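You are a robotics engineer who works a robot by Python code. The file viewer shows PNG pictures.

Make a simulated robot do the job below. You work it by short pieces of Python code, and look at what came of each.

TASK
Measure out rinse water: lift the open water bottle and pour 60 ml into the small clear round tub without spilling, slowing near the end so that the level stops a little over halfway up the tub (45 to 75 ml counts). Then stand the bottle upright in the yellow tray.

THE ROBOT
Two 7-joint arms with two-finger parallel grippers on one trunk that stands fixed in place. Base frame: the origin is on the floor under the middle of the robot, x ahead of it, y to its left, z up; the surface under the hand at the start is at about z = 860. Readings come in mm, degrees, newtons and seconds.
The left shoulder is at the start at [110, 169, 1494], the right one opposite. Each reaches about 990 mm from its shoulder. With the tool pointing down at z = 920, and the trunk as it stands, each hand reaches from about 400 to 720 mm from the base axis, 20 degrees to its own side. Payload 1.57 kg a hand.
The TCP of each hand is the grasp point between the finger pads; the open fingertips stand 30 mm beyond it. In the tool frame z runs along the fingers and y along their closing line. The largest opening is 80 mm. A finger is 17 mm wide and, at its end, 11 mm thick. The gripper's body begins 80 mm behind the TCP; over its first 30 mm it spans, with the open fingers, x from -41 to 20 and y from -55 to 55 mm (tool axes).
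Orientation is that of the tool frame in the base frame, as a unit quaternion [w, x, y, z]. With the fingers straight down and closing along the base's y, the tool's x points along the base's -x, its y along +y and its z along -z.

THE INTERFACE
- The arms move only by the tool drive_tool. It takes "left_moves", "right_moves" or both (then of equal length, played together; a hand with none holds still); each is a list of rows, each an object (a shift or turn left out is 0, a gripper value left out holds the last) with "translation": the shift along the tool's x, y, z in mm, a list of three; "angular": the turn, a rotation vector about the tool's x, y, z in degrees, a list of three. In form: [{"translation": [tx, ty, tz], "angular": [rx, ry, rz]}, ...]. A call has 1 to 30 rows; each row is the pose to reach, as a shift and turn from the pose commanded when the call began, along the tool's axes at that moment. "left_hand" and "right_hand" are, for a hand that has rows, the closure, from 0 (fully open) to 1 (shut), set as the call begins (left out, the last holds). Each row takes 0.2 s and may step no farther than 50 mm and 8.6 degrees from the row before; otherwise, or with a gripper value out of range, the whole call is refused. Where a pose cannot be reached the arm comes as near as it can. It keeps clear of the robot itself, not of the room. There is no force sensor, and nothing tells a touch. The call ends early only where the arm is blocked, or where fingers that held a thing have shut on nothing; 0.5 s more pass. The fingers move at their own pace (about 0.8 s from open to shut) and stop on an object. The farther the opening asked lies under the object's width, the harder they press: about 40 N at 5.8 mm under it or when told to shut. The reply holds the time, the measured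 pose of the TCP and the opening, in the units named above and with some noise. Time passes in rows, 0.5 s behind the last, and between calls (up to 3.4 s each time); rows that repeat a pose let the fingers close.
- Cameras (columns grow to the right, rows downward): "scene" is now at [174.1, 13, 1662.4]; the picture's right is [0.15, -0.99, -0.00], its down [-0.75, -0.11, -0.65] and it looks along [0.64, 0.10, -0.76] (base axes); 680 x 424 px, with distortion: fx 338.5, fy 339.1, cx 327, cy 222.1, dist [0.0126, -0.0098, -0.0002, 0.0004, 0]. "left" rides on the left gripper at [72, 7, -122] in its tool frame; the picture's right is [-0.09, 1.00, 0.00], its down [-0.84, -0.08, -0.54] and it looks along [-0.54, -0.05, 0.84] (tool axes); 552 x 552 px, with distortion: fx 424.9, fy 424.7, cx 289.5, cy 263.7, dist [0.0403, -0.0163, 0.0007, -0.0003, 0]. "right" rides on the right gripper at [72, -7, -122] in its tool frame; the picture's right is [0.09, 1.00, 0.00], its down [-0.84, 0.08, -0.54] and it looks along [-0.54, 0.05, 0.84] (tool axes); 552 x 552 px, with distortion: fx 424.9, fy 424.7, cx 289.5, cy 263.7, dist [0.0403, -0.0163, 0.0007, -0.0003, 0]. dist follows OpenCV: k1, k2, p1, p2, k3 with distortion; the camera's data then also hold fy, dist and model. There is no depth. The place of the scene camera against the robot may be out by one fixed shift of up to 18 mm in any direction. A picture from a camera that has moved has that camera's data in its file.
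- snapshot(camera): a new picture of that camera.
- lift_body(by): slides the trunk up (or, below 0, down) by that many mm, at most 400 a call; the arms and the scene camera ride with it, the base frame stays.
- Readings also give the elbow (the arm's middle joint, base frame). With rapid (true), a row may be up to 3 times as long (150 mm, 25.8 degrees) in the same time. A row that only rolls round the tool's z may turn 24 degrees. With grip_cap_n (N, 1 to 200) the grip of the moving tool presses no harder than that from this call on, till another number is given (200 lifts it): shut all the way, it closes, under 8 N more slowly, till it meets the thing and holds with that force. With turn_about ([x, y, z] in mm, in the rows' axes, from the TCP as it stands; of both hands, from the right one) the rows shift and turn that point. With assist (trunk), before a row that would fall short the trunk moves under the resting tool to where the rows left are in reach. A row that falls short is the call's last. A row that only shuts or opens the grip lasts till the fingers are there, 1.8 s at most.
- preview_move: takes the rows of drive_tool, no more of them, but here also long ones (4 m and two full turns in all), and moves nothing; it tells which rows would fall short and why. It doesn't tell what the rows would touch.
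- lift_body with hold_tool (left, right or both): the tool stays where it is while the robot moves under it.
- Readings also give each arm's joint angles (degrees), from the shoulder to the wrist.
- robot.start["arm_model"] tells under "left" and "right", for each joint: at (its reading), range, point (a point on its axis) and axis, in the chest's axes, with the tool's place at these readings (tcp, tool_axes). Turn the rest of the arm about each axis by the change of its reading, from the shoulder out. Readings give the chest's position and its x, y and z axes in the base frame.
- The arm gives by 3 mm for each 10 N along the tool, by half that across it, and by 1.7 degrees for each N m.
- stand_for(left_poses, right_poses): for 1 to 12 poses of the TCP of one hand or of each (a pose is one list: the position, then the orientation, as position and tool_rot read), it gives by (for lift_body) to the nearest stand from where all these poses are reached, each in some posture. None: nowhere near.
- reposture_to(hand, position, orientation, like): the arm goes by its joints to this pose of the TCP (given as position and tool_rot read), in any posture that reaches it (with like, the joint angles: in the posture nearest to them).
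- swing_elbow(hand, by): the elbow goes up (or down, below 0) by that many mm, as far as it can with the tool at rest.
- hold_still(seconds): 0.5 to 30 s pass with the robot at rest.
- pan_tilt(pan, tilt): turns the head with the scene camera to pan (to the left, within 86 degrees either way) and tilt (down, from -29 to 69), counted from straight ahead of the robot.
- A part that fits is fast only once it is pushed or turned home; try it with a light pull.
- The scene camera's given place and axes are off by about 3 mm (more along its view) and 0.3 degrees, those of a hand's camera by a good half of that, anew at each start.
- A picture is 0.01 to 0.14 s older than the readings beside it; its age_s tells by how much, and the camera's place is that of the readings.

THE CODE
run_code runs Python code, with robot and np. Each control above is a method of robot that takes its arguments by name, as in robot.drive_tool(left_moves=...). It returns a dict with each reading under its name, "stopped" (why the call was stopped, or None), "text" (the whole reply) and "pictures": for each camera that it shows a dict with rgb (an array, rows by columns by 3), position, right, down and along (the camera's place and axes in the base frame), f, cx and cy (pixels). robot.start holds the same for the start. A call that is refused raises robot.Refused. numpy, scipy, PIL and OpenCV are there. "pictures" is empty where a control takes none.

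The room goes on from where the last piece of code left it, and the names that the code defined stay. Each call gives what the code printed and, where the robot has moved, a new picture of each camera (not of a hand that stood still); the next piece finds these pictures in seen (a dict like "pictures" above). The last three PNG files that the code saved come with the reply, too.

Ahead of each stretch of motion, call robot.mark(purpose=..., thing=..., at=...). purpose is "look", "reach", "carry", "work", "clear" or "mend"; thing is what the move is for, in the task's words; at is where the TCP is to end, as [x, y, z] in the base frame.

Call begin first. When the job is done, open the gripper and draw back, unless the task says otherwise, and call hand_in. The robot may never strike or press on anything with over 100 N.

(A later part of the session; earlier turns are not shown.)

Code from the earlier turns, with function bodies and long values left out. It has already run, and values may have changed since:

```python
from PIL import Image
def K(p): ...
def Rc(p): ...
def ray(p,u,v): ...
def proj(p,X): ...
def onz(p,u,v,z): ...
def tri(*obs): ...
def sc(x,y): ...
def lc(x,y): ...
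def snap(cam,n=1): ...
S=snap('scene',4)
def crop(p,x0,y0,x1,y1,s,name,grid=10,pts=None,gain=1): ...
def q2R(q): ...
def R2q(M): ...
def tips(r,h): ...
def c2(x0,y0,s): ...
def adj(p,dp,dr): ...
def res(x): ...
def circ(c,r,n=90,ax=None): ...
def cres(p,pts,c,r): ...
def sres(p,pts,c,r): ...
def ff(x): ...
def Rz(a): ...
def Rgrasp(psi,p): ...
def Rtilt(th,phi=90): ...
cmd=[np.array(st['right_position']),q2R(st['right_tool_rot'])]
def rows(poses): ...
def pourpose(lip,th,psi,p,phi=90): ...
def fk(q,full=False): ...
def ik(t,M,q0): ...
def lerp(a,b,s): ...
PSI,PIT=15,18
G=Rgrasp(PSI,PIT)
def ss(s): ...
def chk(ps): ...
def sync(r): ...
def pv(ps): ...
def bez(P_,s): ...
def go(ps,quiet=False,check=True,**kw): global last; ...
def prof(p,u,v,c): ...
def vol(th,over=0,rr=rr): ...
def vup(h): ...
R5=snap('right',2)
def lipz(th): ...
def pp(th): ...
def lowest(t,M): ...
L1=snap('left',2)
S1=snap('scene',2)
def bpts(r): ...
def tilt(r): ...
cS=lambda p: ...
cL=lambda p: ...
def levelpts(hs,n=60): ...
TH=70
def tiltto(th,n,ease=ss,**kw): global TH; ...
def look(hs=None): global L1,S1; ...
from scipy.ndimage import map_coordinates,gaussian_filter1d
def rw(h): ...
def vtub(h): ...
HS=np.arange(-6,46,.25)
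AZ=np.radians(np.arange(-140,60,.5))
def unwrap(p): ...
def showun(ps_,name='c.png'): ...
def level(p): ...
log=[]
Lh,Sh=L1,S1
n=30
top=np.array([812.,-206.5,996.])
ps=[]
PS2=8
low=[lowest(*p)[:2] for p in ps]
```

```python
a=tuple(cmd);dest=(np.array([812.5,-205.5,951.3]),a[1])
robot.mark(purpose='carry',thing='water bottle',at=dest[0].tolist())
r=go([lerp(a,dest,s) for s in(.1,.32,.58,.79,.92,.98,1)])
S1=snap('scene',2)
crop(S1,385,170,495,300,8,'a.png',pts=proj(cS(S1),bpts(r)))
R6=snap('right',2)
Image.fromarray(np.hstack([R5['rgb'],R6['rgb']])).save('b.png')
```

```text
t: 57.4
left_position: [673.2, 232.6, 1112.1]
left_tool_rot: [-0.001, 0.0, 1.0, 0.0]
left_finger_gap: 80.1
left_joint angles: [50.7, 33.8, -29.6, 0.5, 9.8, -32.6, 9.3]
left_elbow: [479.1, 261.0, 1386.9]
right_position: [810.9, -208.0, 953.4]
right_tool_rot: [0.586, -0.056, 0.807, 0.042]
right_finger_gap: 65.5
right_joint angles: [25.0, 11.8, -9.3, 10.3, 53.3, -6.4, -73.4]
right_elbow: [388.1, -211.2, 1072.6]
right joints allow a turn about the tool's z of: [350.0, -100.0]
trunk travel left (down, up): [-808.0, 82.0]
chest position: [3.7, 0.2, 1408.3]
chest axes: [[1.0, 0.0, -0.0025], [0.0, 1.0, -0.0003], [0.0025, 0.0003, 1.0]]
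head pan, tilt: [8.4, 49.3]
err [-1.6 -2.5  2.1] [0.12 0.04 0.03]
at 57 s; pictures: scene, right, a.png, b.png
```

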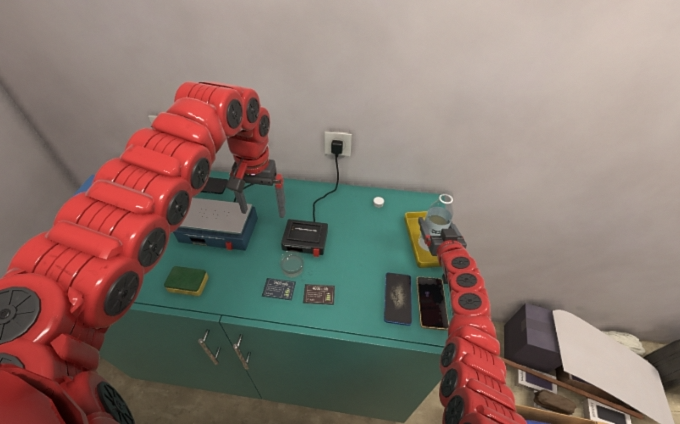

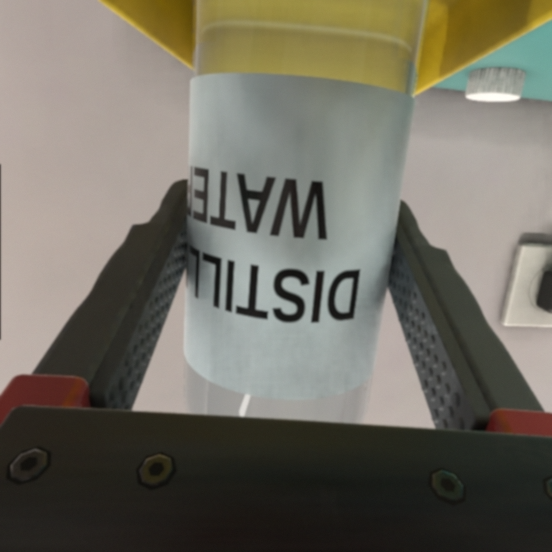

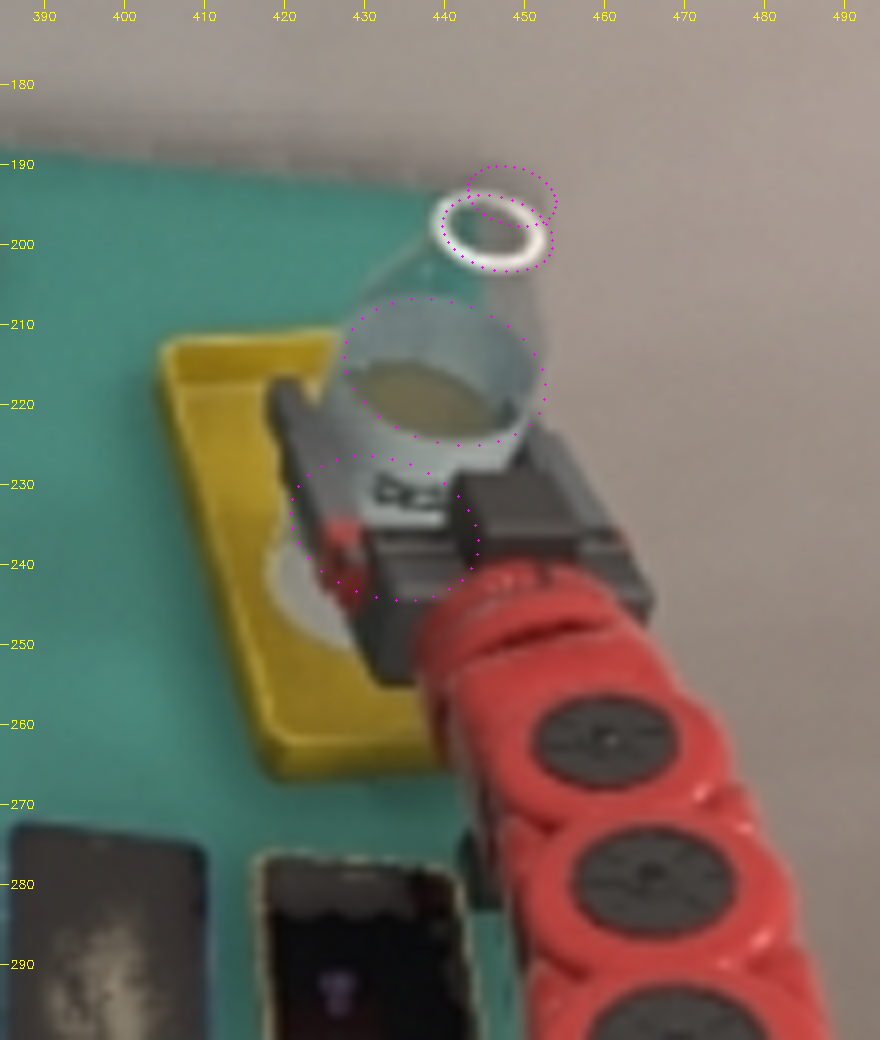

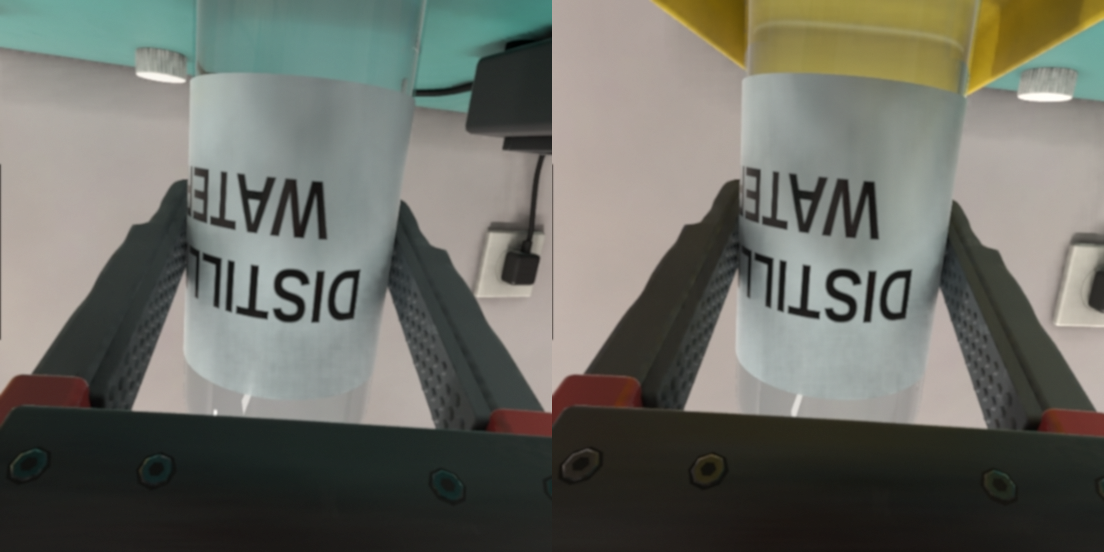

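```python
a=(cmd[0]+[0,0,-1.],cmd[1]);back=a[0]-135*a[1][:,2]+[0,0,25]
robot.mark(purpose='clear',thing='water bottle',at=back.tolist())
ps=[(bez([a[0],a[0]-85*a[1][:,2],back],s),a[1]) for s in ss(np.linspace(0,1,10)[1:])]
t=pv([a]+ps);print(t);assert t.startswith('every')
r=go([a],right_hand=0,quiet=True,check=False);print(r['right_finger_gap'],r['right_position']);assert r['right_finger_gap']>77
r=go(ps,check=False)
S1=snap('scene',4);L1=snap('left',4)
crop(S1,255,175,475,335,5,'a.png');crop(S,255,175,475,335,5,'b.png')
crop(L1,110,35,280,175,6,'c.png',pts=proj(cL(L1),levelpts([24])))
u=unwrap(L1);m=(np.degrees(AZ)>-90)&(np.degrees(AZ)<-30);pr=gaussian_filter1d(np.median(u[:,m,1],1),3,order=1);k=(HS>10)&(HS<36);h=HS[k][np.argmax(pr[k])];print(h,vtub(h))
```

```text
every row is in reach
80.0 [811.3, -206.7, 949.9]
t: 60.5
left_position: [673.7, 232.6, 1112.0]
left_tool_rot: [-0.002, 0.0, 1.0, 0.0]
left_finger_gap: 80.1
left_joint angles: [50.7, 33.8, -29.5, 0.5, 9.8, -32.6, 9.2]
left_elbow: [479.0, 264.9, 1388.2]
right_position: [685.3, -222.9, 1015.5]
right_tool_rot: [0.585, -0.056, 0.808, 0.042]
right_finger_gap: 80.0
right_joint angles: [27.9, 1.3, -13.8, 26.4, 23.4, -18.4, -52.5]
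right_elbow: [281.6, -162.3, 1052.8]
right joints allow a turn about the tool's z of: [260.0, -220.0]
trunk travel left (down, up): [-808.0, 82.0]
chest position: [4.6, 1.2, 1408.0]
chest axes: [[1.0, 0.0, -0.0028], [0.0, 1.0, -0.0003], [0.0028, 0.0003, 1.0]]
head pan, tilt: [8.4, 49.3]
err [-0.06  0.47 -1.52] [0.11 0.2  0.03]
23.25 58.30142066164461
at 61 s; pictures: scene, right, a.png, b.png, c.png
```

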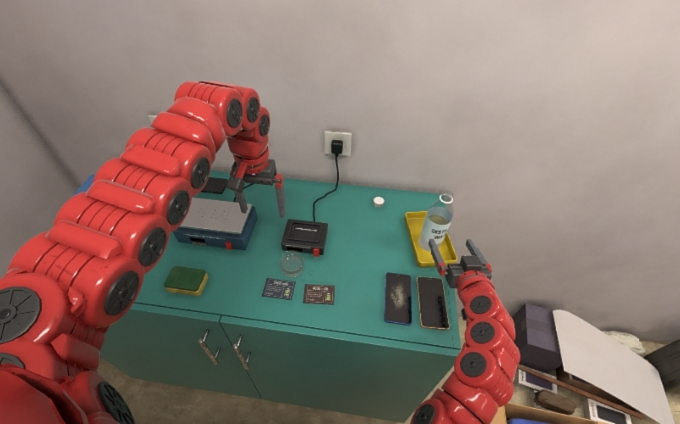

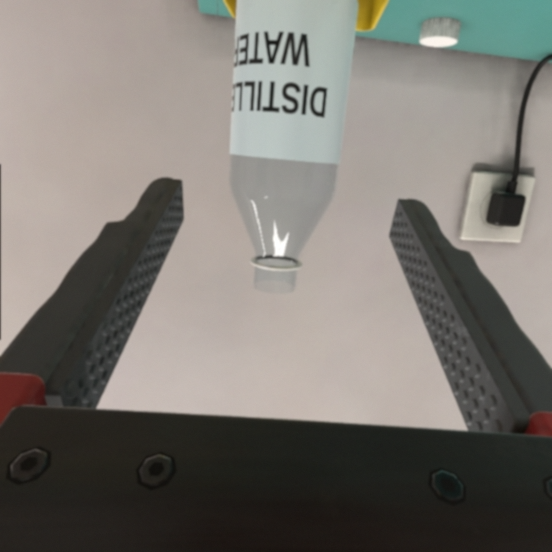

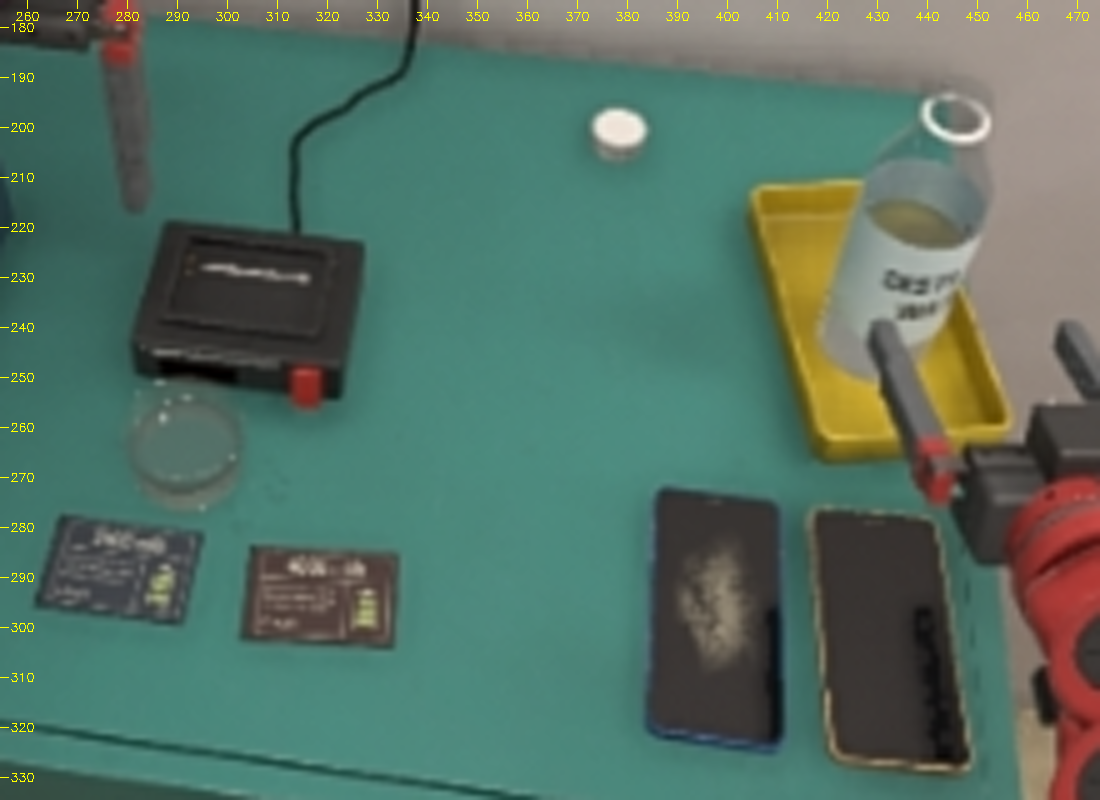

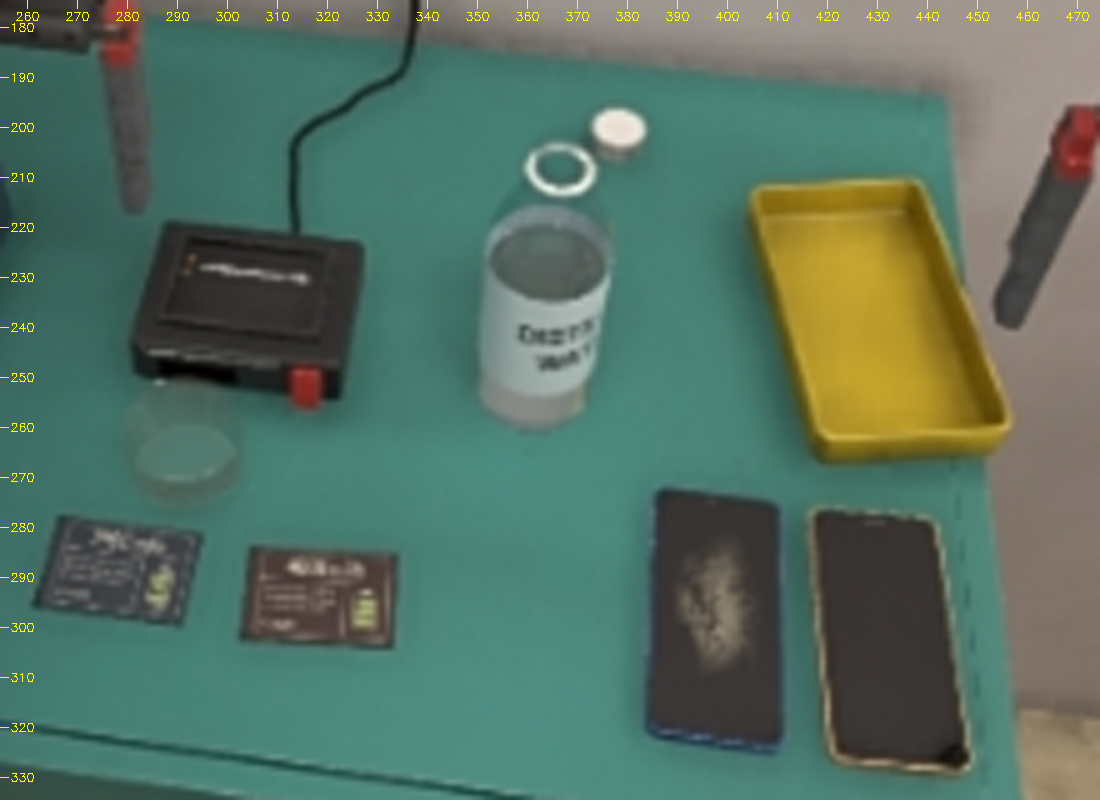

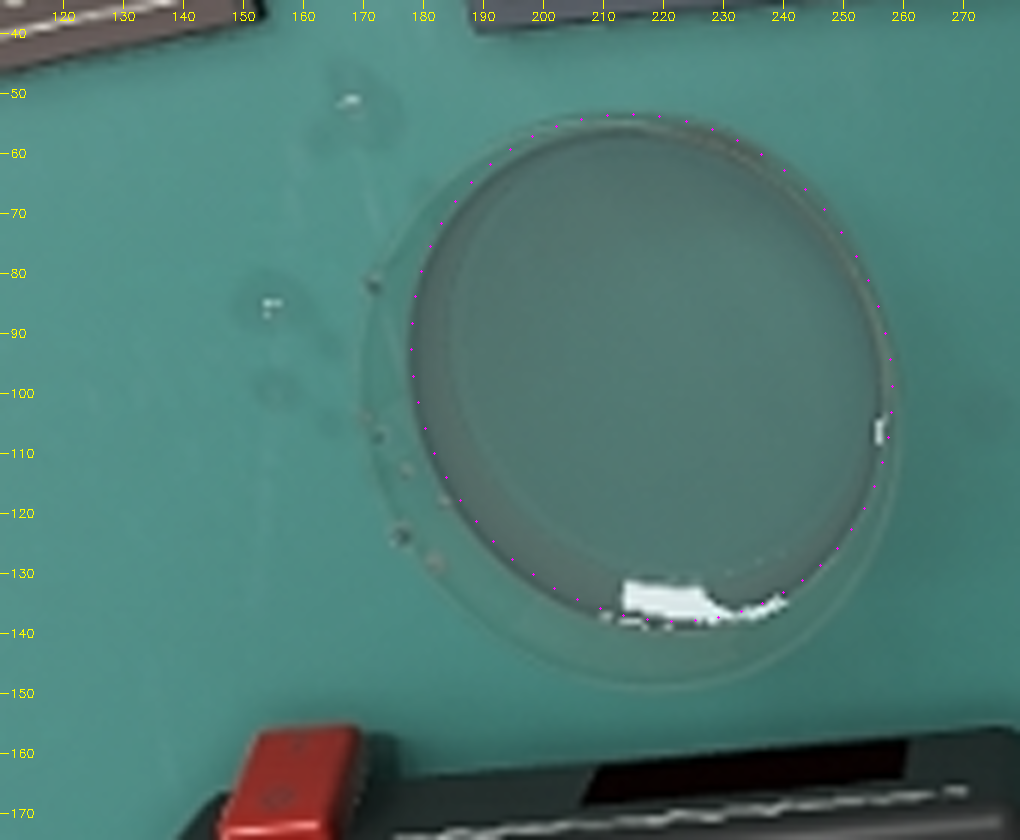

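Request:
hand_in()

```text
Handed in.
```

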